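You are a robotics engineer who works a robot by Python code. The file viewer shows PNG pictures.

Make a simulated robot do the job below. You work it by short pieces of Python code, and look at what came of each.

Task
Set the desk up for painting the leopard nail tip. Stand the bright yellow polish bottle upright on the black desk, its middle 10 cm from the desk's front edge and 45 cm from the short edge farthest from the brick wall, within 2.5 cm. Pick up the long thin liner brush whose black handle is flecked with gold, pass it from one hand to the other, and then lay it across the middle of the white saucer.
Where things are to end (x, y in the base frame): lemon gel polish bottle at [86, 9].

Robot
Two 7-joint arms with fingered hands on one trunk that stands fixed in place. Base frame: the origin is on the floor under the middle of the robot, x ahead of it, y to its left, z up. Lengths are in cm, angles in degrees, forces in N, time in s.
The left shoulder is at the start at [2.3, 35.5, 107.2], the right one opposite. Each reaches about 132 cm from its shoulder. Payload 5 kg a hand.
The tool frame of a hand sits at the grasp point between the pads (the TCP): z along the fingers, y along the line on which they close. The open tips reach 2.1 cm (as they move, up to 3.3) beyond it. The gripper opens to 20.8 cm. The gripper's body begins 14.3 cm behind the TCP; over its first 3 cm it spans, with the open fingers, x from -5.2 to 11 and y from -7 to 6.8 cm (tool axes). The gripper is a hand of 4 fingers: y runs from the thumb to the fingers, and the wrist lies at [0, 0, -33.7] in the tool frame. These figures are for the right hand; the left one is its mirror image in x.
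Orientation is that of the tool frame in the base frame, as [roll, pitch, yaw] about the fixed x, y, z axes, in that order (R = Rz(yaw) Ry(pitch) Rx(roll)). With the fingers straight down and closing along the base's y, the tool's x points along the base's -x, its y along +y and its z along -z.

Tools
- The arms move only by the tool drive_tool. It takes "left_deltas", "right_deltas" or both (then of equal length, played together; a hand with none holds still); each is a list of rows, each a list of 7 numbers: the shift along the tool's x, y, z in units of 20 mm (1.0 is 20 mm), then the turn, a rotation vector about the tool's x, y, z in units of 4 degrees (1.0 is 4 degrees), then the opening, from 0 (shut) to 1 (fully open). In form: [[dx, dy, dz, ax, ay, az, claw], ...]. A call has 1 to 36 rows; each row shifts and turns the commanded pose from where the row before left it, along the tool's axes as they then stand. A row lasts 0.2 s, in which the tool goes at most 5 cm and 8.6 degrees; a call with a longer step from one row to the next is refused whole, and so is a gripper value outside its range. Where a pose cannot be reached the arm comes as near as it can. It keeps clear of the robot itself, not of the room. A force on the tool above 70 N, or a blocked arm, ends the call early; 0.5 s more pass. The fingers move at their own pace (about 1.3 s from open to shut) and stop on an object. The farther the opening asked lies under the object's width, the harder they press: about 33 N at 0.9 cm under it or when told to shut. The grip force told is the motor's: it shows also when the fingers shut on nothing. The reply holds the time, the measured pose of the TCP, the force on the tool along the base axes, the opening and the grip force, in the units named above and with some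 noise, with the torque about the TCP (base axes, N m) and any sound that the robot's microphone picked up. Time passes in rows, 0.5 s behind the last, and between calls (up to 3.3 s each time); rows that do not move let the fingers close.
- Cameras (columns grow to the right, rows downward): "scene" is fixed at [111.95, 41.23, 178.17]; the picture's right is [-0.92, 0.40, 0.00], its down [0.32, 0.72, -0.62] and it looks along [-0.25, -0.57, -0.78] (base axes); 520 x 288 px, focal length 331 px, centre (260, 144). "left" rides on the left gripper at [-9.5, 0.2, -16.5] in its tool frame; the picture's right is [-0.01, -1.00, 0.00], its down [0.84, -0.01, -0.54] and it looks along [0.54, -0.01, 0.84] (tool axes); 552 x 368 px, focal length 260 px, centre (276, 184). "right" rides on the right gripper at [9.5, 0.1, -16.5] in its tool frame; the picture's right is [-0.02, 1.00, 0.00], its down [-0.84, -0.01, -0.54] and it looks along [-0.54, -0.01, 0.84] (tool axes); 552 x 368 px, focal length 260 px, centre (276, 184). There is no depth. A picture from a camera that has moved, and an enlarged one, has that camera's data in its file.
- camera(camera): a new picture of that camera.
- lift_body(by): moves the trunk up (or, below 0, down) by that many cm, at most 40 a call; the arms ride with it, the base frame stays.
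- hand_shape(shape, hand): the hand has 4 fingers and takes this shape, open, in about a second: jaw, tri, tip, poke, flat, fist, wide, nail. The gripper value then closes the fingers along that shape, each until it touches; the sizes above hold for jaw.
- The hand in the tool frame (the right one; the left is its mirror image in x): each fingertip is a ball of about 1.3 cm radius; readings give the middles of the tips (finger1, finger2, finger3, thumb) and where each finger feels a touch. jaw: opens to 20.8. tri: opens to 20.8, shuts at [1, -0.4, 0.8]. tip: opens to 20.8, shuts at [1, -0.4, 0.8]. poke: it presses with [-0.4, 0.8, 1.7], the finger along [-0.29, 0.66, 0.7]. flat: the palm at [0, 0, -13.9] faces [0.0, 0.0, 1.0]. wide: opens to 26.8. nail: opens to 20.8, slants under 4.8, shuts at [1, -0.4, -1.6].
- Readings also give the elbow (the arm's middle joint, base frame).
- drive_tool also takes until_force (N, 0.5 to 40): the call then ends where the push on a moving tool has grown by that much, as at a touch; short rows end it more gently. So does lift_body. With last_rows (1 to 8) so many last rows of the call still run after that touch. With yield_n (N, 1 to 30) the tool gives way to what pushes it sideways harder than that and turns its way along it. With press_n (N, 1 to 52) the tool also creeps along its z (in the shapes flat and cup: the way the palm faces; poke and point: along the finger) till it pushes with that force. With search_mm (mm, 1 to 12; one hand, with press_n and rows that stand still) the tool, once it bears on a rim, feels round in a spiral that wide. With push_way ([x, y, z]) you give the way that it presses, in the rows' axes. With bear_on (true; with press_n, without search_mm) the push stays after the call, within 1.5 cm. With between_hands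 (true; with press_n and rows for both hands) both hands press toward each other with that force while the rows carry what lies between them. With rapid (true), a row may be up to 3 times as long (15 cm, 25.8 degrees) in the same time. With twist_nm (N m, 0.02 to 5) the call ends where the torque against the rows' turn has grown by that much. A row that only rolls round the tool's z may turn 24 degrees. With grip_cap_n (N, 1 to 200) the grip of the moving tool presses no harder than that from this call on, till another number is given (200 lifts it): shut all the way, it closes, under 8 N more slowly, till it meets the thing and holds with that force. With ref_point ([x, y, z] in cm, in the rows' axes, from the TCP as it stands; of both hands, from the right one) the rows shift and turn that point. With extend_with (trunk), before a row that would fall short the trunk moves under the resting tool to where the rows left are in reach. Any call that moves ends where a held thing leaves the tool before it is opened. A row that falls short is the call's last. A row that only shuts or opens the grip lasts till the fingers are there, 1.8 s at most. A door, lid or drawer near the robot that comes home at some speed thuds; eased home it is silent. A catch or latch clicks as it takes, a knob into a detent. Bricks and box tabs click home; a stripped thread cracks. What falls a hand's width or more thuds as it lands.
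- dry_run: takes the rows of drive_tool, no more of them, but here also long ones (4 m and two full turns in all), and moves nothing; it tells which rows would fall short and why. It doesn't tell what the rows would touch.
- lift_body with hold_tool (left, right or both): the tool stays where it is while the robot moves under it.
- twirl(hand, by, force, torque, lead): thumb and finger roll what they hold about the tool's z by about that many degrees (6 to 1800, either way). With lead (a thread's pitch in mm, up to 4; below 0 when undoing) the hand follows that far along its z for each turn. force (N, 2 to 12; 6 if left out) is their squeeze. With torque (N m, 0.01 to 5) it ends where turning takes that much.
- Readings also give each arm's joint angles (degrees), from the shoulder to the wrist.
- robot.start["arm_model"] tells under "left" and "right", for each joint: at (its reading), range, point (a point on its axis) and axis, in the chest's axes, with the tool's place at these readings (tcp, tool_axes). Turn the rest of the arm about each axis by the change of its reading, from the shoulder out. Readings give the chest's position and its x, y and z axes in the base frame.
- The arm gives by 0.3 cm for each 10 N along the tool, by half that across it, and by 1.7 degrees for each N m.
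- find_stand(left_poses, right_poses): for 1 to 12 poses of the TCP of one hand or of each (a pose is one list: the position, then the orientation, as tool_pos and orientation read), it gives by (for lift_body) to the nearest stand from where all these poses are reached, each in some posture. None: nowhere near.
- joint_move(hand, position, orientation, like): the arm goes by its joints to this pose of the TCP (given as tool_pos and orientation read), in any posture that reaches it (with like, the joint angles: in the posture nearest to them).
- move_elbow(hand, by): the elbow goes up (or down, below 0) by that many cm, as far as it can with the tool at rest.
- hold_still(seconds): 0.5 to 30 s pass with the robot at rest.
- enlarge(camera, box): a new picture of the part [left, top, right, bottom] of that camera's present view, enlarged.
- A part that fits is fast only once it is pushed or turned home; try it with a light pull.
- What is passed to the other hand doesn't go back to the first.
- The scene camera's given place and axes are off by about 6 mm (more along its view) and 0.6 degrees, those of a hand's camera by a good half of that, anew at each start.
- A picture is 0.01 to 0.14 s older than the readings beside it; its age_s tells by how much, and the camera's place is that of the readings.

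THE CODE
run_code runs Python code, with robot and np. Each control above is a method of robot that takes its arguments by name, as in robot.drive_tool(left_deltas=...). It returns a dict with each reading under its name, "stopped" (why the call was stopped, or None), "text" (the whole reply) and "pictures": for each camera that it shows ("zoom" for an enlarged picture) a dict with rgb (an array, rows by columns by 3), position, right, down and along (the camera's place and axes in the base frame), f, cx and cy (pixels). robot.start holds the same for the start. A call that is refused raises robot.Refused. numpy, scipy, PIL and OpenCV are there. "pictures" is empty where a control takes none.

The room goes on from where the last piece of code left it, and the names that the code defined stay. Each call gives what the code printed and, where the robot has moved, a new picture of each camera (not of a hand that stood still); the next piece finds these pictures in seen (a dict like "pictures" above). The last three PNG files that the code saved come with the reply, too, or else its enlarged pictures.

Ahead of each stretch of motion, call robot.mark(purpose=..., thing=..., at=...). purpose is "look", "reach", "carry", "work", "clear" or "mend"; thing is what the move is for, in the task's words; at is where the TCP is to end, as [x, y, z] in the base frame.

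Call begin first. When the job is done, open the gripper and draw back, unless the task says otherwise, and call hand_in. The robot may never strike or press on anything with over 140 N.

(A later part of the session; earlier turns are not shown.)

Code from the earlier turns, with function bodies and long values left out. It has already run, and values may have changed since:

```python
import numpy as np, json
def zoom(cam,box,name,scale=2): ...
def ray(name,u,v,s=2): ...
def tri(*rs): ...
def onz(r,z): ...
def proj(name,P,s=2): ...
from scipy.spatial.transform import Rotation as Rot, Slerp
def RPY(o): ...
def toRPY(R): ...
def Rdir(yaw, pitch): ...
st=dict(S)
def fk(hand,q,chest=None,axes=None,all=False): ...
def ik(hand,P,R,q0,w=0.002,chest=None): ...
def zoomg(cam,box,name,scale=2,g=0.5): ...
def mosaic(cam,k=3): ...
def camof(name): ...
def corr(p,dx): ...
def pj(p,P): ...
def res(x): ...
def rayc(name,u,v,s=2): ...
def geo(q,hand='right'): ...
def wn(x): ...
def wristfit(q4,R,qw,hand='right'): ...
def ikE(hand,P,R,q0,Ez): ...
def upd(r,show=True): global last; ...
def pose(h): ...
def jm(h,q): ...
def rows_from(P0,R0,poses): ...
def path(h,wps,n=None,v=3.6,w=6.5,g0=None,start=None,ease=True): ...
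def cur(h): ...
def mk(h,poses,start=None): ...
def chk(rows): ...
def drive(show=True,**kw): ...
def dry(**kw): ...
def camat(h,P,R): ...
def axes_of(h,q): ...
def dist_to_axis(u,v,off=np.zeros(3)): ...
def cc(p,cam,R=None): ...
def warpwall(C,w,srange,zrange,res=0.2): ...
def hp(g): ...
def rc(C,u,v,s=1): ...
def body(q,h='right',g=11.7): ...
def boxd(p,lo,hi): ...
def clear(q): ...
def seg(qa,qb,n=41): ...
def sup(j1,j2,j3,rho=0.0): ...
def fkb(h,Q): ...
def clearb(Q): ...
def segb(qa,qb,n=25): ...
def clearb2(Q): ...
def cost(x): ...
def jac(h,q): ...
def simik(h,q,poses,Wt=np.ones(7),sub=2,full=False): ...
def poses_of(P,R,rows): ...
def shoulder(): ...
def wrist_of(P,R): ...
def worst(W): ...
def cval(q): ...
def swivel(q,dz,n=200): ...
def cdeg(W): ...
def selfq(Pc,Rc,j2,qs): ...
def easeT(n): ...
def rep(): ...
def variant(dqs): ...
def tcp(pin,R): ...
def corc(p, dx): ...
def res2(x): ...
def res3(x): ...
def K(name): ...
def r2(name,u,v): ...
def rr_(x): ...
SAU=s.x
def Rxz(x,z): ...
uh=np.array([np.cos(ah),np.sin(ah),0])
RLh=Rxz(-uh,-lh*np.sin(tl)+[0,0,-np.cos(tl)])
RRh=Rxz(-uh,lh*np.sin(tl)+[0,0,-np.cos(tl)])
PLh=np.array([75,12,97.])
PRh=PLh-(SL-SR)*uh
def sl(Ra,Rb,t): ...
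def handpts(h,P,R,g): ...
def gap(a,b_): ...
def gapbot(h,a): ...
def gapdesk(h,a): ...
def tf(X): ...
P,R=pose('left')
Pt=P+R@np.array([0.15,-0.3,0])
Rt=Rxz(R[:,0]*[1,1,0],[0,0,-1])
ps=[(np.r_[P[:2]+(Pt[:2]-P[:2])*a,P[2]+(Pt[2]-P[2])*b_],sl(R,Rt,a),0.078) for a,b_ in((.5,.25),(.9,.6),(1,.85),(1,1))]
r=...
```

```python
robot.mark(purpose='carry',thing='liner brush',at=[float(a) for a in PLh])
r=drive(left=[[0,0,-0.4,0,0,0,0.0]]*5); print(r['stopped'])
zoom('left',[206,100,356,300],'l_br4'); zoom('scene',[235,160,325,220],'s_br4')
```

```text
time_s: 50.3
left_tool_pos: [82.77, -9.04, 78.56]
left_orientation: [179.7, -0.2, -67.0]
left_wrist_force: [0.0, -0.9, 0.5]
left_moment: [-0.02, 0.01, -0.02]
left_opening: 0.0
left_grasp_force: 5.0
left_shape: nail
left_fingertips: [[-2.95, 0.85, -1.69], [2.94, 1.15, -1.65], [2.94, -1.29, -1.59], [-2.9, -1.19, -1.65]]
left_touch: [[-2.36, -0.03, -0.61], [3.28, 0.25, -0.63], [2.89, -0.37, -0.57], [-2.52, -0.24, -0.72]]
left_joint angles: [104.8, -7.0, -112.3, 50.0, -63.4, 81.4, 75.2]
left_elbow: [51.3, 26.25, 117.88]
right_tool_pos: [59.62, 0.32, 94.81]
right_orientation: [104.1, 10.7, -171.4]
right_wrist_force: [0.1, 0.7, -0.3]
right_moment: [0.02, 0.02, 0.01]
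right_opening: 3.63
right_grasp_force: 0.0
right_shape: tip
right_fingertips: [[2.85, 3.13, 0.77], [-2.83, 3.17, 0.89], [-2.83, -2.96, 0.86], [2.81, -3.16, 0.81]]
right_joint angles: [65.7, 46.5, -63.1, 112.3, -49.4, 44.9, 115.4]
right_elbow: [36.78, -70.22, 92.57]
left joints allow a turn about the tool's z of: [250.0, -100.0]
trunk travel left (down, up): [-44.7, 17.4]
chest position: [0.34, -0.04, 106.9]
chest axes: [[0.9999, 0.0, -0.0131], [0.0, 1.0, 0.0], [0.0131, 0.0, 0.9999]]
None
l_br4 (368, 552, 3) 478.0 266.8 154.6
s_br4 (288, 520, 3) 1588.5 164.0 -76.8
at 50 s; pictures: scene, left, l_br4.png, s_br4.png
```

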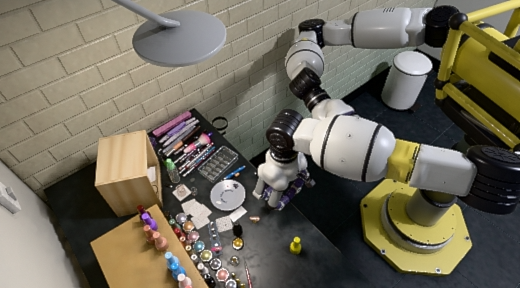

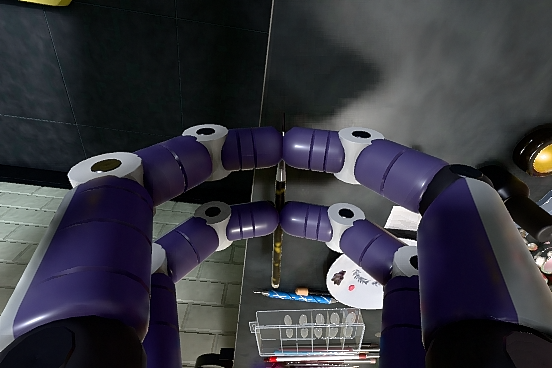

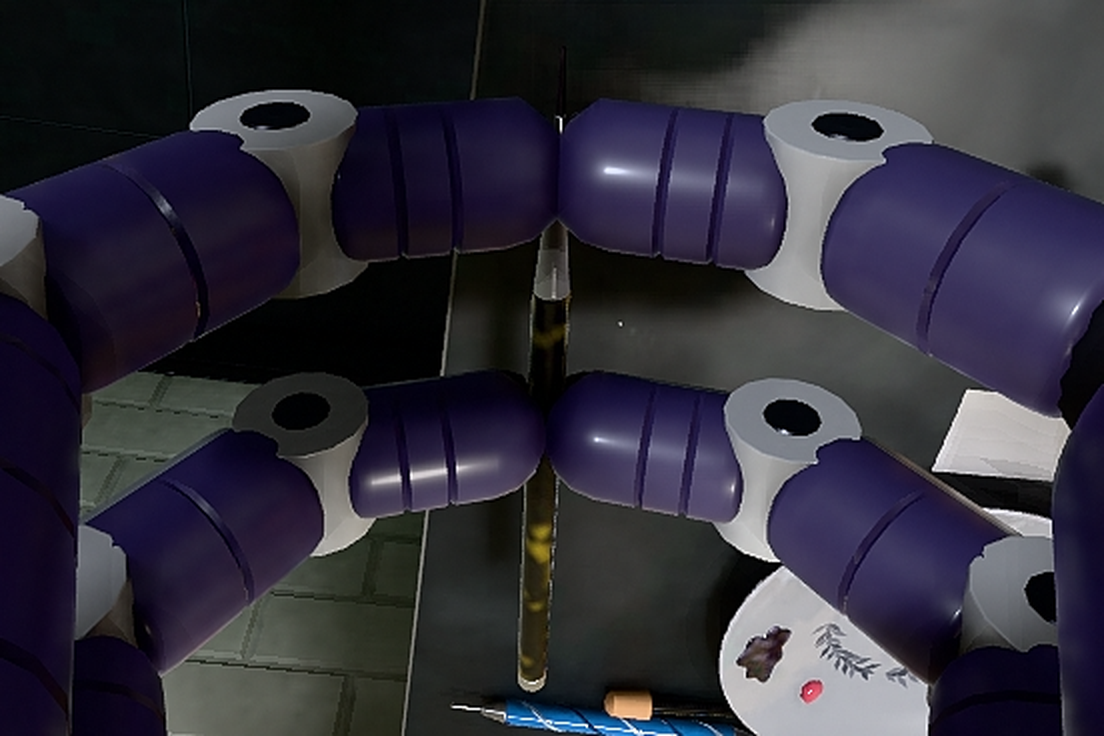

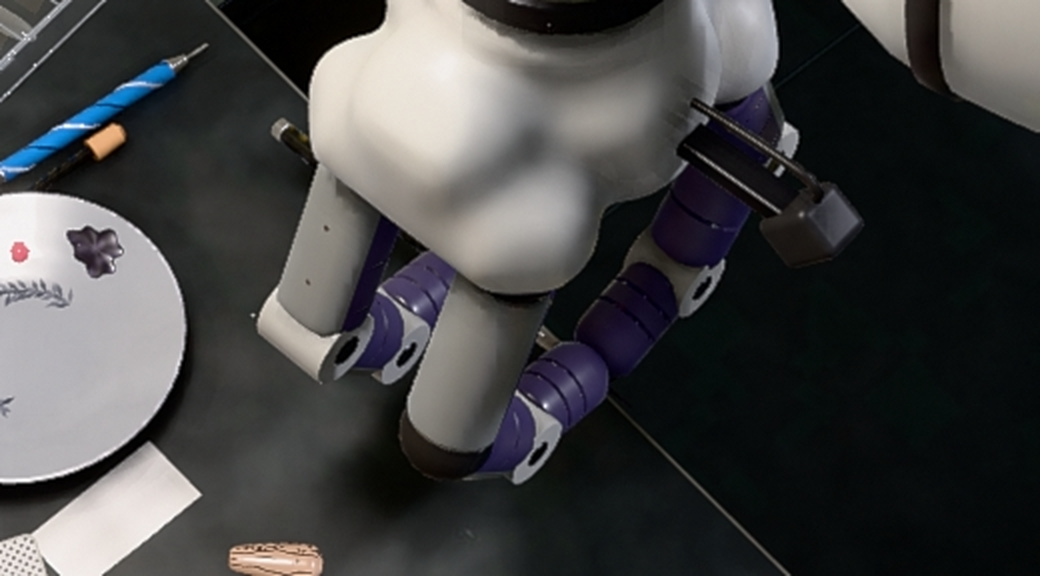

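```python
PL,RL=pose('left'); PR,RR=pose('right')
pl=path('left',[(PL+[-0.3,1.5,8],sl(RL,RLh,0.12),0),(np.array([79.5,4,95.]),sl(RL,RLh,0.55),0),(PLh,RLh,0)],v=3,w=7,g0=0)
PRa=PRh-5.5*RRh[:,2]
pr=path('right',[(PRa,RRh,0.16)],n=7)
n=len(pl)+1; pl=pl+[pl[-1]]; prx=[(PR,RR,0.17)]*(n-len(pr))+pr
def brushgap(l,r_):
    Bp=np.array([l[0]+l[1]@np.array([x_,0,-0.6]) for x_ in np.linspace(-4.8,12.8,12)]); A,ra=handpts('right',*r_)
    return (np.linalg.norm(A[:,None]-Bp[None],axis=2)-ra[:,None]-0.4).min()
print(n,'gap',np.array([gap(a,b_) for a,b_ in zip(prx,pl)])); print('brush',np.array([brushgap(b_,a) for a,b_ in zip(prx,pl)])); print('bottle',np.array([gapbot('left',a) for a in pl]))
print(simik('left',np.array(st['left_joint angles']),pl)[::3])
print(min(worst(wrist_of(a,b_)) for a,b_,_ in pr))
rowsR=mk('right',prx); rowsL=mk('left',pl); print(chk(rowsR),chk(rowsL)); d_=dry(right=rowsR,left=rowsL)
```

```text
22 gap [7.18 7.06 6.58 6.4  5.69 4.79 4.57 4.4  5.08 5.58 6.07 6.87 7.77 8.86 9.6  9.41 8.63 7.11 5.25 3.67 2.77 2.4 ]
brush [16.8  15.89 15.29 15.2  15.13 13.75 12.13 10.8   9.9   9.49  9.51  8.51  7.45  5.74  4.31  2.53  0.44  0.9   2.91  3.7   4.21  4.21]
bottle [10.27 10.9  11.04 11.23 11.11 10.64 10.23  9.97  9.6   9.47  9.51  9.66  9.92 10.27 10.71 11.2  11.51 11.82 12.13 12.33 12.41 12.41]
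[[ 105.92   -5.65 -111.9    52.28  -63.83   80.26   74.82]
 [ 112.93    4.35 -109.69   70.31  -68.74   70.45   73.53]
 [ 116.7    17.79 -109.     89.71  -78.63   56.51   69.91]
 [ 116.44   32.51 -108.72  104.56  -89.89   42.03   61.25]
 [ 111.65   44.76 -107.57  111.66  -93.27   27.17   42.55]
 [  96.68   54.11  -95.66  111.83  -69.01   19.66   -5.1 ]
 [  69.49   55.31  -67.44  106.24  -42.95   31.37  -53.74]
 [  63.54   53.86  -61.02  103.39  -37.59   37.02  -65.23]]
5.384962672291152
(22, np.float64(1.79), np.float64(2.7)) (22, np.float64(2.84), np.float64(6.95))
every row is in reach
left fingertips at the last pose, as now bent (base frame): [[77.3, 14.2, 96.3], [71.6, 13.0, 95.9], [71.7, 12.7, 98.4], [77.3, 14.0, 98.4]]
right fingertips at the last pose, as now bent (base frame): [[64.2, 5.3, 100.5], [69.8, 6.7, 100.5], [70.0, 5.9, 94.5], [64.3, 4.7, 94.4]]
at 50 s; pictures: scene
```

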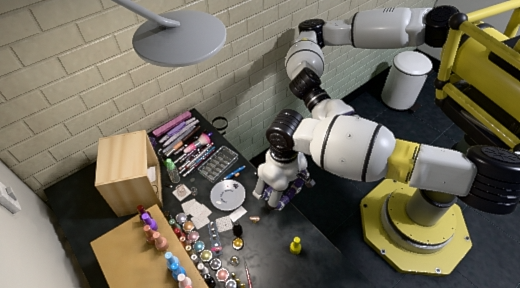

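```python
pl2=pl+[pl[-1]]*3; n=len(pl2); pr=path('right',[(PRa,RRh,0.16)],n=7); prx=[(PR,RR,0.17)]*(n-len(pr))+pr
g1=min(gap(a,b_) for a,b_ in zip(prx,pl2)); g2=min(brushgap(b_,a) for a,b_ in zip(prx,pl2)); print(g1,g2)
rowsR=mk('right',prx); rowsL=mk('left',pl2); d_=dry(right=rowsR,left=rowsL)
if d_['text'].startswith('every row') and g1>2 and g2>3:
    robot.mark(purpose='carry',thing='liner brush',at=[float(a) for a in PLh])
    r=drive(right=rowsR,left=rowsL); rep()
    zoom('left',[176,100,376,320],'l_h1'); zoom('right',[176,40,376,260],'r_h1'); zoom('scene',[280,140,430,260],'s_h1')
```

```text
2.3958588234215705 2.6323646559853824
every row is in reach
left fingertips at the last pose, as now bent (base frame): [[77.3, 14.2, 96.3], [71.6, 13.0, 95.9], [71.7, 12.7, 98.4], [77.3, 14.0, 98.4]]
right fingertips at the last pose, as now bent (base frame): [[64.2, 5.3, 100.5], [69.8, 6.7, 100.5], [70.0, 5.9, 94.5], [64.3, 4.7, 94.4]]
at 50 s; pictures: scene
```

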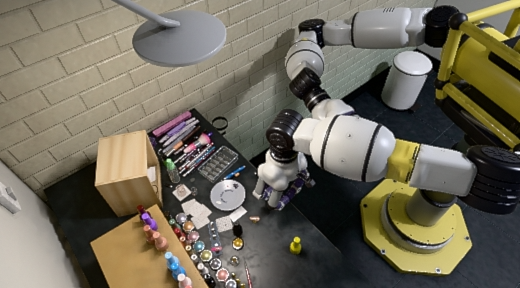

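```python
pl=path('left',[(PL+[-0.2,2,8],sl(RL,RLh,0.12),0),(np.array([80.5,7.5,95.]),sl(RL,RLh,0.55),0),(PLh,RLh,0)],v=3,w=7,g0=0)
pl2=pl+[pl[-1]]*3; n=len(pl2); prx=[(PR,RR,0.17)]*(n-len(pr))+pr
g1=min(gap(a,b_) for a,b_ in zip(prx,pl2)); g2=min(brushgap(b_,a) for a,b_ in zip(prx,pl2)); g3=min(gapbot('left',a) for a in pl); print(n,g1,g2,g3)
rowsR=mk('right',prx); rowsL=mk('left',pl2); d_=dry(right=rowsR,left=rowsL)
if d_['text'].startswith('every row') and g1>2 and g2>3 and g3>4:
    robot.mark(purpose='carry',thing='liner brush',at=[float(a) for a in PLh])
    r=drive(right=rowsR,left=rowsL); rep()
    zoom('left',[176,100,376,320],'l_h1'); zoom('right',[176,40,376,260],'r_h1'); zoom('scene',[280,140,430,260],'s_h1')
```

```text
24 2.3958588234215643 3.8255621317682107 7.949582138204157
every row is in reach
left fingertips at the last pose, as now bent (base frame): [[77.3, 14.2, 96.3], [71.6, 13.0, 96.0], [71.7, 12.7, 98.5], [77.3, 14.0, 98.4]]
right fingertips at the last pose, as now bent (base frame): [[64.2, 5.3, 100.5], [69.8, 6.7, 100.5], [70.0, 5.9, 94.5], [64.3, 4.7, 94.4]]
time_s: 55.5
left_tool_pos: [74.75, 11.96, 96.97]
left_orientation: [-96.2, 0.0, -168.1]
left_wrist_force: [0.9, 0.2, -0.2]
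left_moment: [-0.04, 0.02, -0.03]
left_opening: 0.0
left_grasp_force: 5.3
left_shape: nail
left_fingertips: [[-2.91, 0.83, -1.58], [2.95, 1.19, -1.52], [2.91, -1.15, -1.59], [-2.9, -1.19, -1.65]]
left_touch: [[-2.4, 0.03, -0.57], [3.36, 0.24, -0.55], [2.99, -0.38, -0.55], [-2.53, -0.27, -0.61]]
left_joint angles: [67.5, 55.1, -66.5, 103.7, -32.9, 35.4, -68.5]
left_elbow: [32.35, 75.23, 95.84]
right_tool_pos: [67.25, 4.71, 97.46]
right_orientation: [96.3, 0.1, -167.6]
right_wrist_force: [0.3, 0.1, 0.1]
right_moment: [0.01, 0.01, 0.0]
right_opening: 3.5
right_grasp_force: 0.1
right_shape: tip
right_fingertips: [[2.93, 3.0, 0.86], [-2.92, 3.02, 0.89], [-2.89, -2.88, 0.82], [2.97, -3.04, 0.83]]
right_joint angles: [66.2, 34.2, -60.9, 93.3, -38.9, 54.9, 113.1]
right_elbow: [43.13, -61.5, 90.53]
left joints allow a turn about the tool's z of: [120.0, -300.0]
right joints allow a turn about the tool's z of: [120.0, -300.0]
trunk travel left (down, up): [-44.7, 17.4]
chest position: [0.35, -0.04, 106.88]
chest axes: [[0.9999, 0.0, -0.0132], [0.0, 1.0, 0.0], [0.0132, 0.0, 0.9999]]
stopped None c 43.93 worst 10.76 [[12.01 16.71 37.77  1.36 50.  ]] [ 74.46 -27.99 101.12] [ 43.1  -61.53  90.23] model off [-0.01 -0.03  0.01]
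l_h1 (368, 552, 3) 434.5 276.0 140.5
r_h1 (368, 552, 3) 434.5 276.0 240.9
s_h1 (288, 520, 3) 794.3 32.0 9.6
at 55 s; pictures: scene, right, left, l_h1.png, r_h1.png, s_h1.png
```

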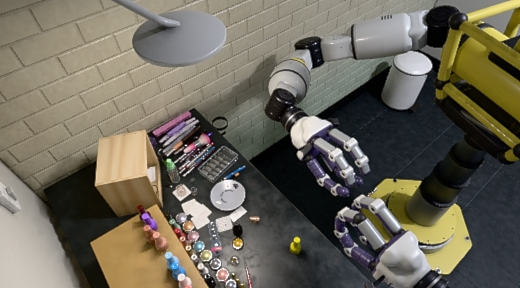

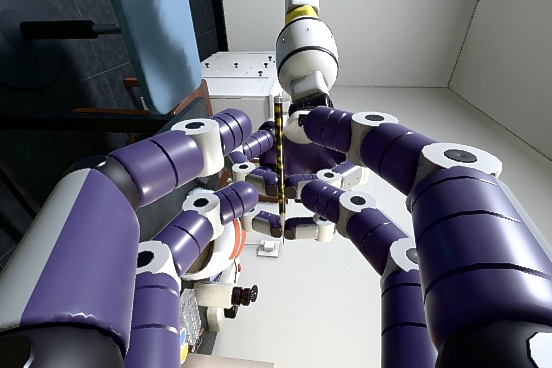

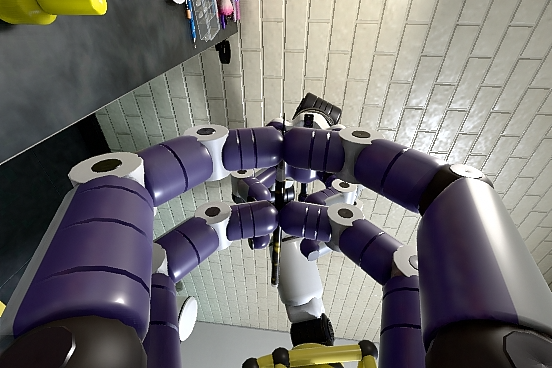

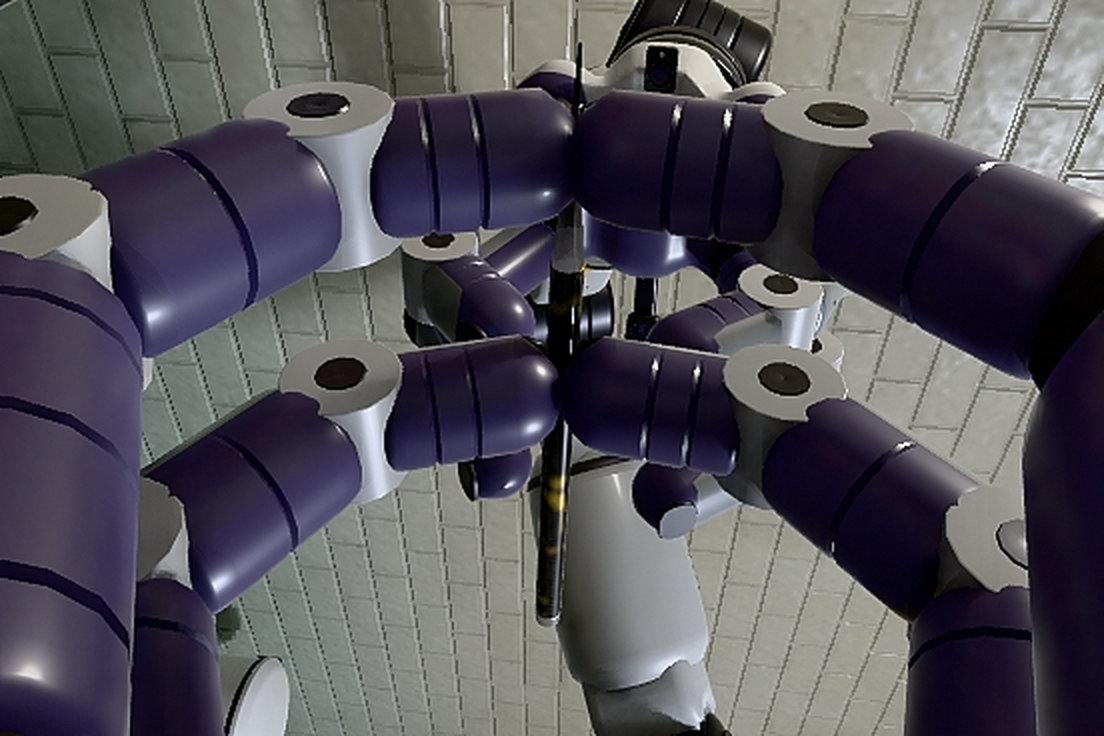

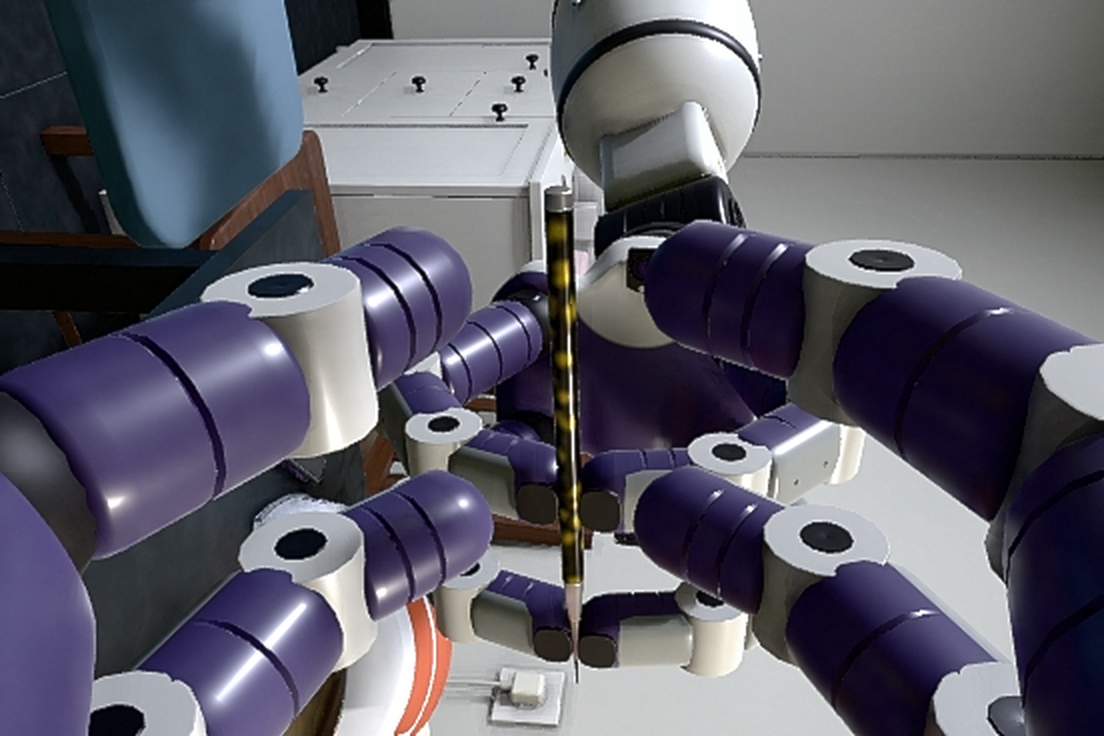

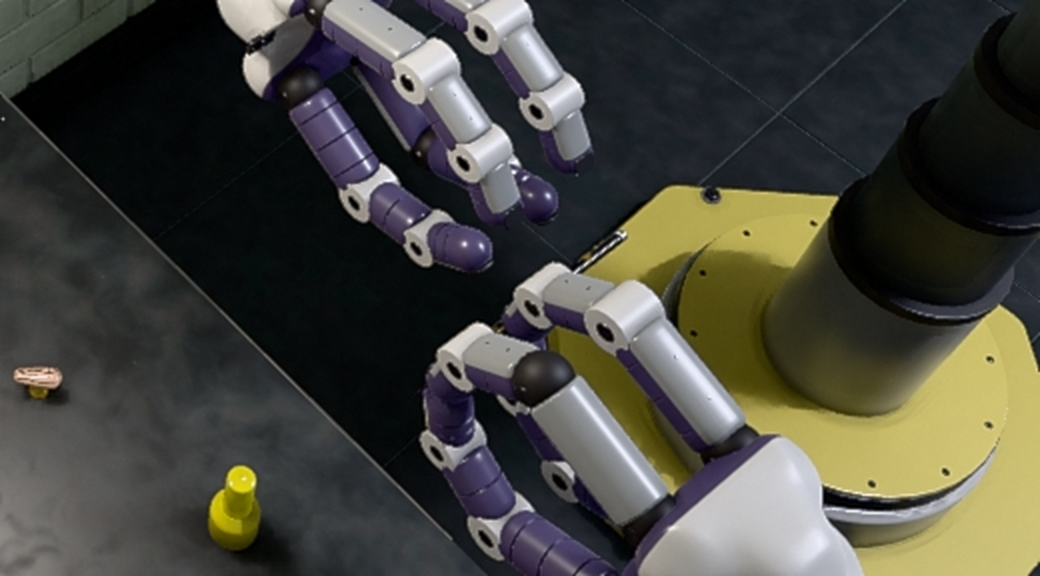

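```python
PL,RL=pose('left'); PR,RR=pose('right')
tR=lambda X: RR.T@(np.array(X)-PR); tL=lambda X: RL.T@(np.array(X)-PL)
for nm,obs_ in (('butt',[('l_h1',548,618),('r_h1',559,191),('s_h1',624,234)]),('buttLR',[('l_h1',548,618),('r_h1',559,191)]),('ferr',[('l_h1',567,268),('r_h1',572,585)]),('tip',[('l_h1',580,43),('r_h1',577,683)])):
    X,e=tri(*[r2(*o) for o in obs_]); print(nm,X,np.round(e,2),'R',tR(X),'L',tL(X))
for i,t in enumerate(st['right_fingertips']):
    X=PR+RR@np.array(t); print('R tip',i,pj(K('r_h1'),X)*2,pj(K('l_h1'),X)*2,pj(K('s_h1'),X)*2)
for i,t in enumerate(st['left_fingertips']):
    X=PL+RL@np.array(t); Xn=PL+RL@np.array([t[0],np.sign(t[1])*1.0,-0.3]); print('L tip',i,pj(K('l_h1'),X)*2,'nail in R',pj(K('r_h1'),Xn)*2)
zoom('right',[226,85,326,250],'r_h1z',scale=3)
```

```text
butt [62.23  9.67 97.03] [0.1  0.21 0.12] R [3.84 0.23 5.93] L [12.73 -0.02 -0.34]
buttLR [62.33  9.8  96.99] [0.14 0.14] R [3.71 0.2  6.04] L [12.6   0.02 -0.44]
ferr [73.78 10.63 97.28] [0.01 0.01] R [-7.64  0.28  4.38] L [ 1.23 -0.42  1.06]
tip [79.34 13.68 97.4 ] [0.14 0.14] R [-13.73   0.59   6.14] L [-4.84 -0.35 -0.78]
R tip 0 [704.21 292.91] [659.91 489.16] [565.07 158.27]
R tip 1 [686.48 524.96] [676.8  352.66] [495.04 209.05]
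R tip 2 [441.73 528.64] [488.45 324.07] [467.15 252.58]
R tip 3 [408.77 296.4 ] [488.02 458.93] [534.18 204.82]
L tip 0 [509.4  156.74] nail in R [540.47 648.76]
L tip 1 [496.71 390.47] nail in R [536.01 508.63]
L tip 2 [599.08 392.61] nail in R [599.55 517.  ]
L tip 3 [614.78 160.43] nail in R [597.38 656.92]
r_h1z (368, 552, 3) 579.4 276.0 220.8
at 55 s; pictures: r_h1z.png
```

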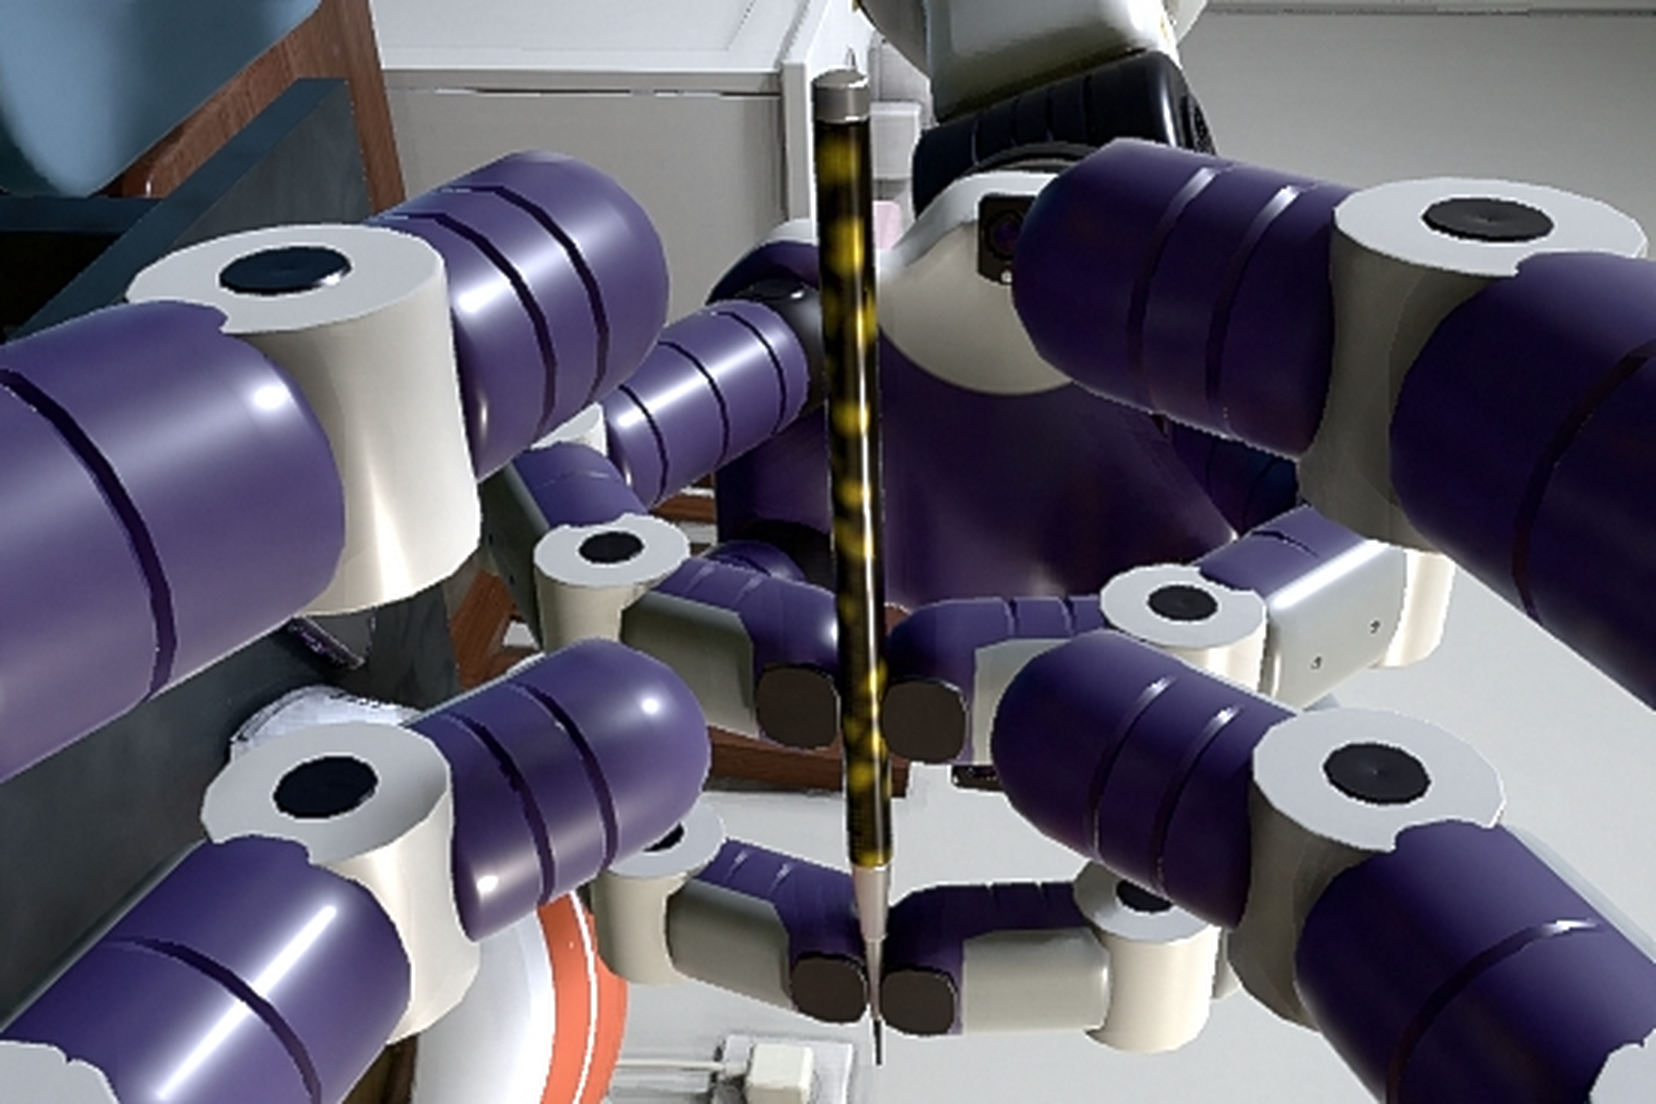

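```python
def inR(name,u,v,z,s=2,P=None,R=None):
    if P is None: P,R=pose('right')
    o,d=rc(K(name),u,v,s); o=R.T@(o-P); d=R.T@d; return o+d*(z-o[2])/d[2]
a=inR('r_h1z',841,80,6.0,3); b_=inR('r_h1z',870,866,6.1,3); print(a,b_,inR('r_h1z',840,283,0.85,3),inR('r_h1z',852,735,0.85,3))
dirb=(b_-a)/np.linalg.norm(b_-a); a[0]=3.75; a[1]-=0.02
Rt=Rxz(-(RR@dirb),RR[:,2]); Pt=PR+RR@(a+3.62*dirb)-0.6*Rt[:,2]
print(Pt,tR(Pt),np.degrees(Rot.from_matrix(RR.T@Rt).as_rotvec()))
ps=[(PR+(Pt-PR)*t,sl(RR,Rt,min(1,t*1.5)),0.16-0.04*t) for t in(.15,.42,.7,.9,1)]
robot.mark(purpose='reach',thing='liner brush',at=[float(v) for v in Pt])
r=drive(right=mk('right',ps)); print(r['stopped'])
zoom('left',[196,160,366,330],'l_h2'); zoom('right',[196,70,366,270],'r_h2'); zoom('scene',[310,175,400,235],'s_h2')
```

```text
[3.71 0.04 6.  ] [-9.01  0.33  6.1 ] [3.   0.02 0.85] [-2.65  0.08  0.85]
[65.97  9.96 96.97] [0.13 0.11 5.43] [ 0.01  0.45 -1.29]
time_s: 56.9
left_tool_pos: [74.73, 11.97, 97.0]
left_orientation: [-96.1, -0.1, -168.2]
left_wrist_force: [-0.1, 0.0, 0.3]
left_moment: [0.02, -0.02, 0.05]
left_opening: 0.0
left_grasp_force: 4.9
left_shape: nail
left_fingertips: [[-2.91, 0.83, -1.58], [2.95, 1.19, -1.52], [2.91, -1.15, -1.59], [-2.9, -1.19, -1.65]]
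left_touch: [[-2.34, 0.0, -0.58], [3.25, 0.3, -0.64], [3.01, -0.34, -0.66], [-2.51, -0.32, -0.56]]
left_joint angles: [67.5, 55.1, -66.4, 103.7, -32.8, 35.4, -68.6]
left_elbow: [32.35, 75.23, 95.84]
right_tool_pos: [66.0, 10.26, 97.08]
right_orientation: [96.5, 1.1, -167.0]
right_wrist_force: [0.8, 0.2, 0.3]
right_moment: [-0.02, 0.03, -0.03]
right_opening: 2.39
right_grasp_force: 0.0
right_shape: tip
right_fingertips: [[2.89, 2.57, 0.94], [-2.93, 2.58, 0.83], [-2.95, -2.52, 0.91], [2.96, -2.51, 0.84]]
right_joint angles: [67.0, 30.4, -63.1, 93.6, -41.1, 51.2, 113.5]
right_elbow: [44.63, -58.44, 89.87]
right joints allow a turn about the tool's z of: [120.0, -300.0]
trunk travel left (down, up): [-44.7, 17.4]
chest position: [0.32, -0.04, 106.89]
chest axes: [[0.9999, 0.0, -0.0129], [0.0, 1.0, 0.0], [0.0129, 0.0, 0.9999]]
None
l_h2 (368, 552, 3) 562.3 265.2 52.0
r_h2 (368, 552, 3) 478.0 266.8 209.8
s_h2 (288, 520, 3) 1588.5 -196.0 -148.8
at 57 s; pictures: scene, right, l_h2.png, r_h2.png, s_h2.png
```

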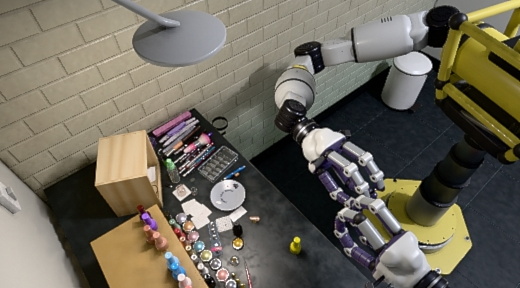

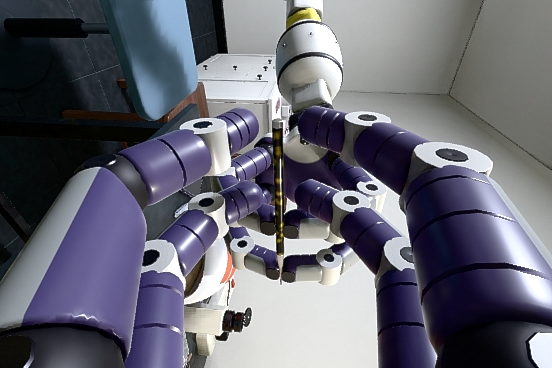

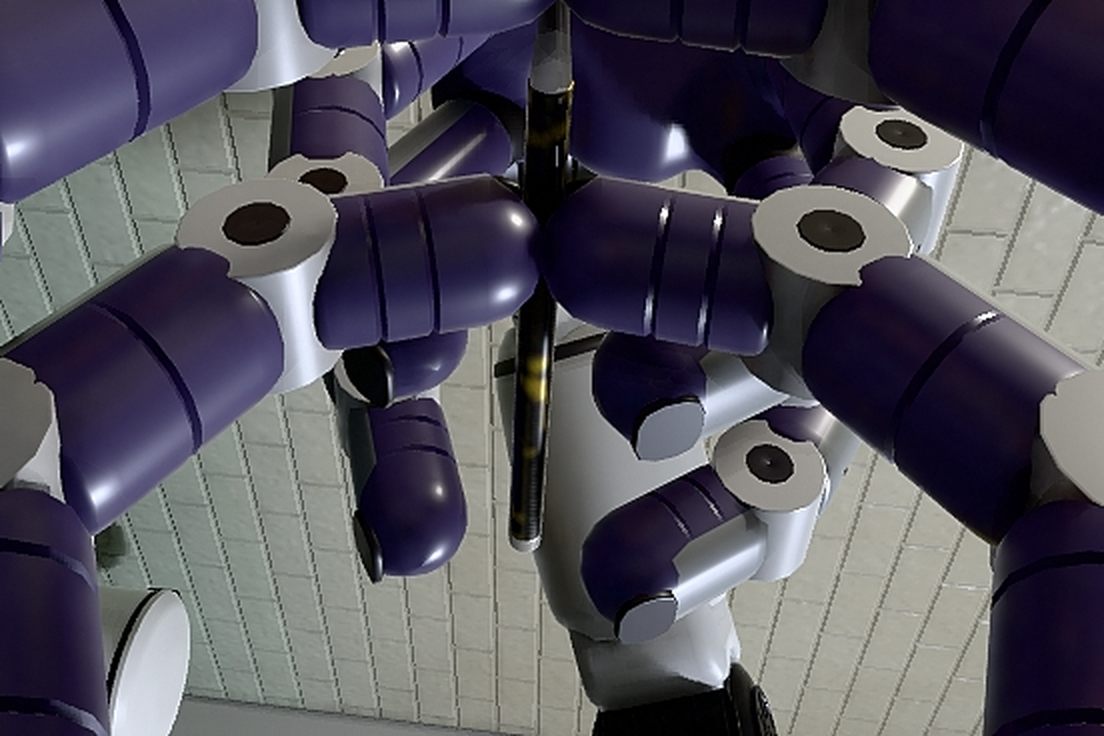

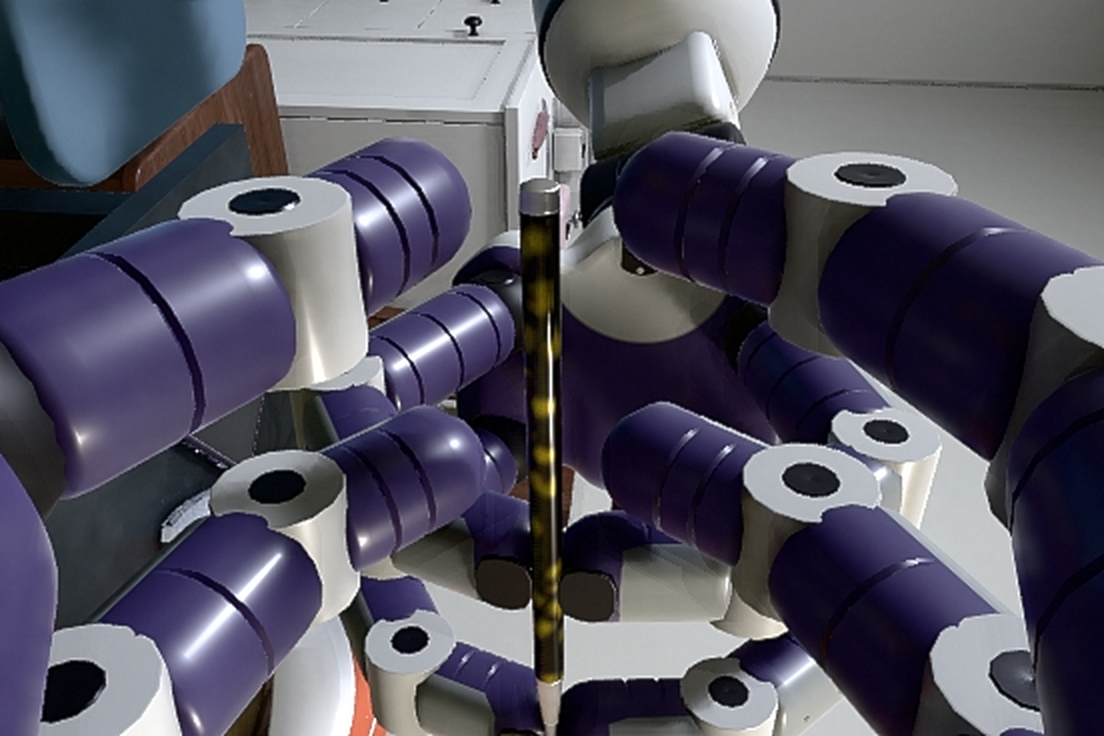

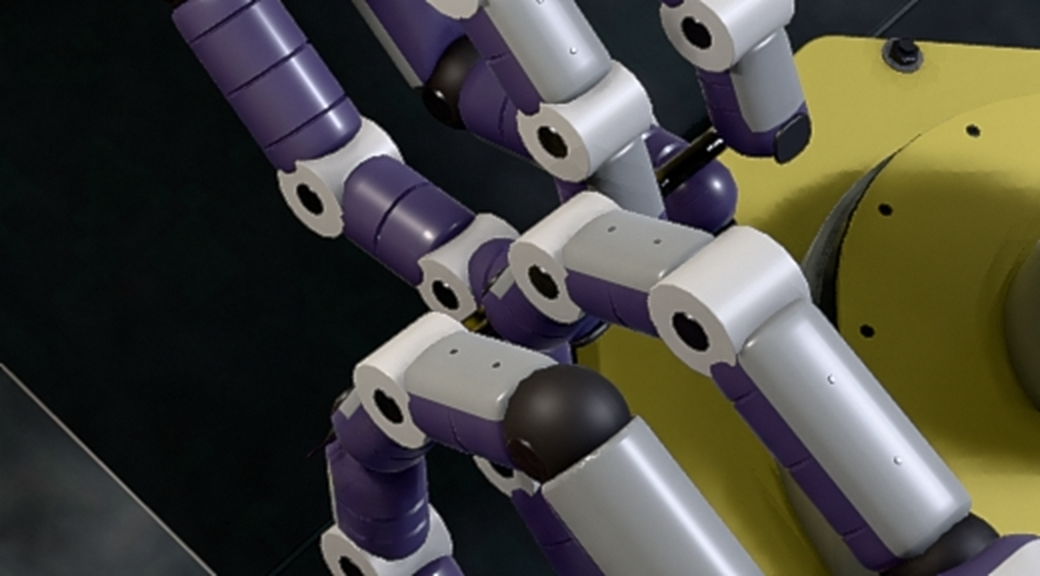

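```python
PR,RR=pose('right'); PL,RL=pose('left')
for nm,o in (('butt',[('r_h2',540,186),('l_h2',525,540)]),('pair mid',[('r_h2',543,205),('l_h2',524,538)]),('inner mid',[('r_h2',543,459),('l_h2',530,358)])):
    X,e=tri(*[r2(*a) for a in o]); print(nm,tR(X),np.round(e,2))
print('butt by left frame',tR(PL+RL@np.array([12.65,0.1,-0.45])),'at inner pair',tR(PL+RL@np.array([6.1,0.02,-0.53])))
for i,t in enumerate(st['right_fingertips']):
    X=PR+RR@np.array(t); print('R tip',i,pj(K('r_h2'),X)*2,pj(K('l_h2'),X)*2)
```

```text
butt [3.56 0.01 0.46] [0.2 0.2]
pair mid [3.1  0.04 0.73] [0.18 0.18]
inner mid [-2.22 -0.06  0.23] [0.17 0.17]
butt by left frame [3.75 0.01 0.43] at inner pair [-2.8  -0.05  0.37]
R tip 0 [687.93 208.32] [626.78 562.6 ]
R tip 1 [670.18 464.63] [652.38 374.98]
R tip 2 [438.63 465.65] [396.99 327.98]
R tip 3 [416.71 210.38] [407.3  511.72]
at 57 s; pictures: none, as the robot has not moved
```

```python
r=drive(right=[[0,0,-0.11,0,0,0,0.08],[0,0,0,0,0,0,0.0],[0,0,0,0,0,0,0.0]],grip_cap_n=10); print(r['stopped'])
zoom('left',[196,160,366,330],'l_h3'); zoom('right',[196,70,366,270],'r_h3')
```

```text
time_s: 58.4
left_tool_pos: [74.74, 11.96, 97.01]
left_orientation: [-95.8, 0.1, -168.1]
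left_wrist_force: [-0.2, -0.9, 0.6]
left_mean force: [0.03, -0.23, 0.32]
left_moment: [0.01, 0.08, 0.03]
left_opening: 0.0
left_grasp_force: 4.6
left_shape: nail
left_fingertips: [[-2.91, 0.83, -1.58], [2.95, 1.19, -1.52], [2.91, -1.15, -1.59], [-2.83, -1.12, -1.71]]
left_touch: [[-2.55, -0.02, -0.61], [3.3, 0.32, -0.59], [3.08, -0.28, -0.56], [-2.31, -0.21, -0.48]]
left_joint angles: [67.1, 55.0, -66.1, 103.7, -32.7, 35.3, -69.2]
left_elbow: [32.35, 75.53, 95.48]
right_tool_pos: [66.08, 9.91, 97.04]
right_orientation: [96.5, 1.1, -167.0]
right_wrist_force: [-0.3, 1.2, 0.6]
right_mean force: [-0.35, 0.14, 0.17]
right_moment: [0.06, -0.06, 0.08]
right_opening: 0.32
right_grasp_force: 9.9
right_shape: tip
right_fingertips: [[2.89, 1.42, 0.76], [-2.93, 1.55, 0.82], [-2.87, -1.26, 0.78], [2.93, -1.33, 0.83]]
right_touch: [[2.9, 0.29, 0.69], [-2.99, 0.46, 0.73], [-2.89, -0.34, 0.56], [2.95, -0.25, 0.58]]
right_joint angles: [66.9, 30.6, -63.0, 93.7, -41.0, 51.4, 113.4]
right_elbow: [45.0, -58.55, 89.58]
right joints allow a turn about the tool's z of: [120.0, -300.0]
trunk travel left (down, up): [-44.7, 17.4]
chest position: [0.33, -0.04, 106.88]
chest axes: [[0.9999, 0.0, -0.013], [0.0, 1.0, 0.0], [0.013, 0.0, 0.9999]]
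None
l_h3 (368, 552, 3) 562.3 265.2 52.0
r_h3 (368, 552, 3) 478.0 266.8 209.8
at 58 s; pictures: scene, right, l_h3.png, r_h3.png
```

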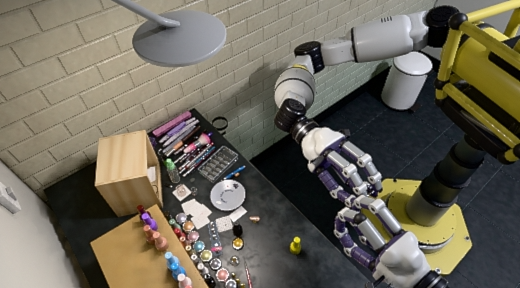

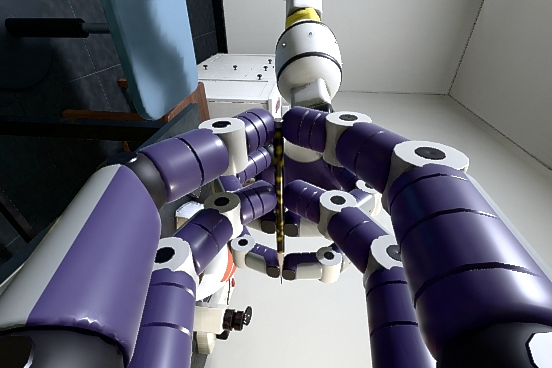

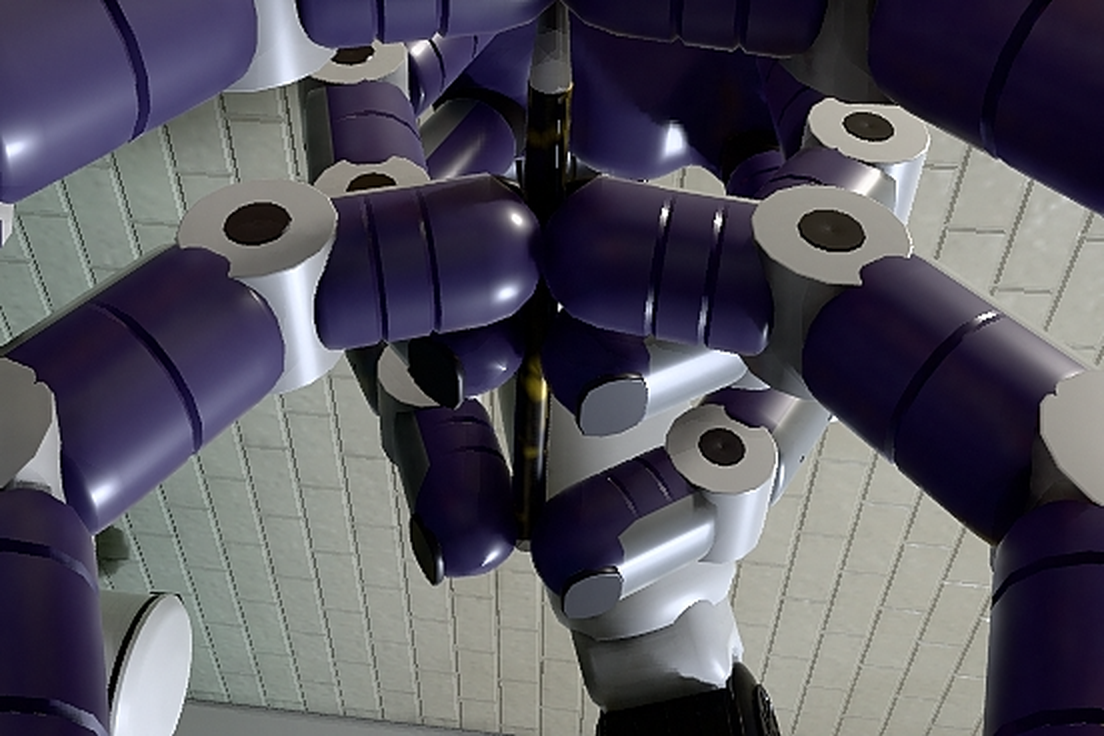

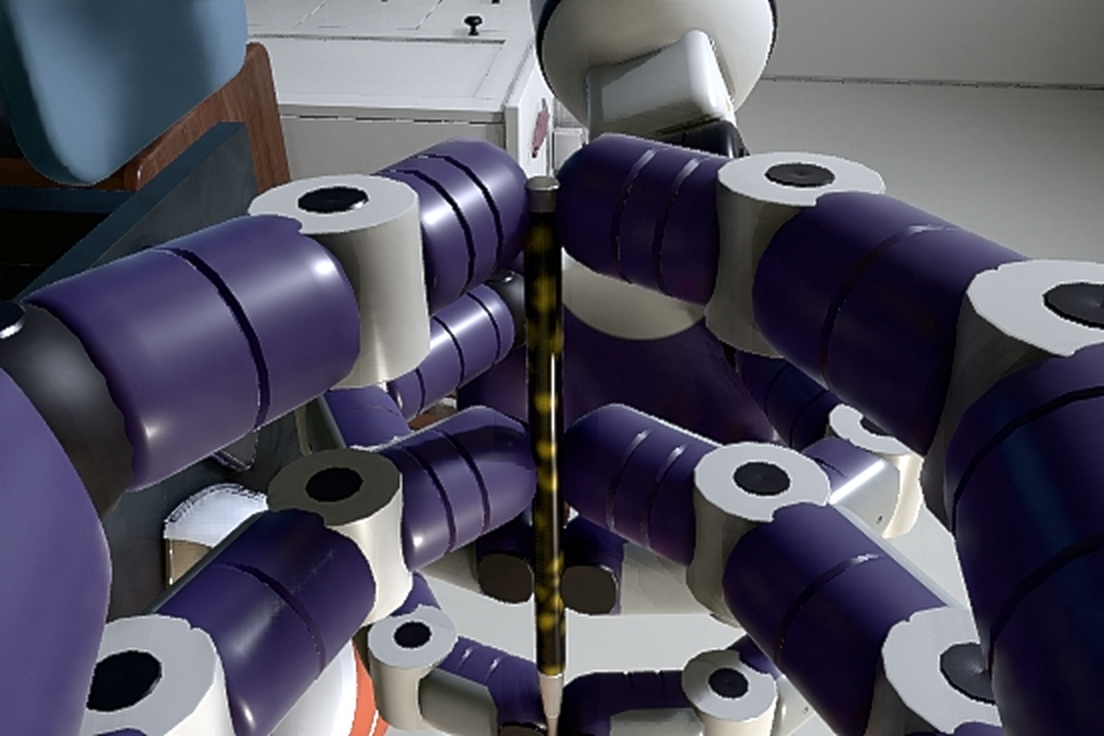

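```python
PLc=np.array([71.5,30,101.])
robot.mark(purpose='clear',thing='liner brush',at=[float(v) for v in PLc])
r=drive(left=[[0,0,0,0,0,0,0.15]]); print(r['stopped'])
zoom('right',[186,90,376,300],'r_h4')
PR,RR=pose('right'); PL,RL=pose('left')
RRl=Rxz(-uh,[0,0,-1]); PRl=np.r_[SAU[:2],77.5]-(8.6-3.65)*uh; PRv=PRl+[0,0,3.0]
pl=path('left',[(PL-7*RL[:,2],RL,0.2),(PLc,RL,0.35)],g0=0.15,v=3)
pr=path('right',[(np.array([73,-1,96.]),sl(RR,RRl,0.25),0),(np.array([87,-15.5,90.]),sl(RR,RRl,0.85),0),(PRv+[-0.5,0.2,3],RRl,0),(PRv,RRl,0)],g0=0,v=3.2,w=6.5)
dl=2; prx=[(PR,RR,0)]*dl+pr; plx=pl+[pl[-1]]*(len(prx)-len(pl))
print(len(prx),'gap',np.array([gap(a,b_) for a,b_ in zip(prx,plx)])[:10],'bottle',min(gapbot('right',a) for a in pr),'elbow',min(worst(wrist_of(a,b_)) for a,b_,_ in pr))
print(np.array([np.r_[a,a+b_@np.array([-13.7,0,0.6])] for a,b_,_ in pr])[::2])
rowsR=mk('right',prx); rowsL=mk('left',plx); print(chk(rowsR),chk(rowsL)); d_=dry(right=rowsR+[[0,0,1.6,0,0,0,0]],left=rowsL+[[0,0,0,0,0,0,.35]])
```

```text
time_s: 59.7
left_tool_pos: [74.75, 11.98, 96.99]
left_orientation: [-96.0, 0.3, -168.0]
left_wrist_force: [-0.4, 0.4, -0.3]
left_mean force: [0.04, -0.13, 0.19]
left_moment: [0.01, 0.01, 0.01]
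left_opening: 2.88
left_grasp_force: 0.0
left_shape: nail
left_fingertips: [[-2.94, 2.84, -1.56], [2.94, 2.77, -1.47], [2.92, -2.77, -1.53], [-2.9, -2.79, -1.66]]
left_joint angles: [67.1, 55.1, -66.1, 103.7, -32.7, 35.3, -69.2]
left_elbow: [32.35, 75.53, 95.48]
right_tool_pos: [66.09, 9.89, 97.05]
right_orientation: [96.5, 1.1, -167.1]
right_wrist_force: [0.1, 0.1, -0.2]
right_mean force: [0.26, 0.29, -0.05]
right_moment: [0.02, -0.01, -0.02]
right_opening: 0.31
right_grasp_force: 9.8
right_shape: tip
right_fingertips: [[2.89, 1.42, 0.76], [-2.92, 1.37, 0.78], [-2.87, -1.26, 0.78], [2.93, -1.33, 0.83]]
right_touch: [[2.87, 0.38, 0.77], [-2.89, 0.39, 0.77], [-2.98, -0.33, 0.6], [2.95, -0.29, 0.66]]
right_joint angles: [66.9, 30.6, -63.0, 93.7, -41.0, 51.3, 113.5]
right_elbow: [44.81, -58.77, 89.87]
left joints allow a turn about the tool's z of: [120.0, -300.0]
trunk travel left (down, up): [-44.7, 17.4]
chest position: [0.33, -0.04, 106.88]
chest axes: [[0.9999, 0.0, -0.013], [0.0, 1.0, 0.0], [0.013, 0.0, 0.9999]]
None
r_h4 (368, 552, 3) 455.2 267.2 164.7
20 gap [ 0.56  1.03  3.45  7.92 13.29 18.68 23.83 28.01 30.93 32.84] bottle 15.539650730422297 elbow 11.666965055951643
[[ 66.74   8.74  97.01  79.96  12.38  97.18]
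 [ 69.7    3.78  96.64  82.92   7.39  96.68]
 [ 73.06  -1.07  95.99  86.3    2.49  95.88]
 [ 76.45  -5.34  95.08  89.72  -1.87  94.82]
 [ 79.89  -9.29  93.78  93.18  -5.96  93.37]
 [ 83.44 -12.77  92.06  96.77  -9.59  91.55]
 [ 87.17 -15.61  89.89 100.54 -12.59  89.32]
 [ 91.87 -18.01  86.05 105.26 -15.13  85.45]
 [ 93.8  -18.83  81.48 107.2  -15.99  80.88]]
(20, np.float64(3.42), np.float64(6.9)) (20, np.float64(2.63), np.float64(0.0))
every row is in reach
left fingertips at the last pose, as now bent (base frame): [[74.0, 32.3, 98.4], [68.4, 31.1, 98.3], [68.5, 30.5, 103.9], [74.1, 31.8, 103.9]]
right fingertips at the last pose, as now bent (base frame): [[90.7, -18.0, 76.4], [96.4, -16.8, 76.4], [96.9, -19.4, 76.3], [91.2, -20.6, 76.3]]
at 60 s; pictures: scene, left, r_h4.png
```

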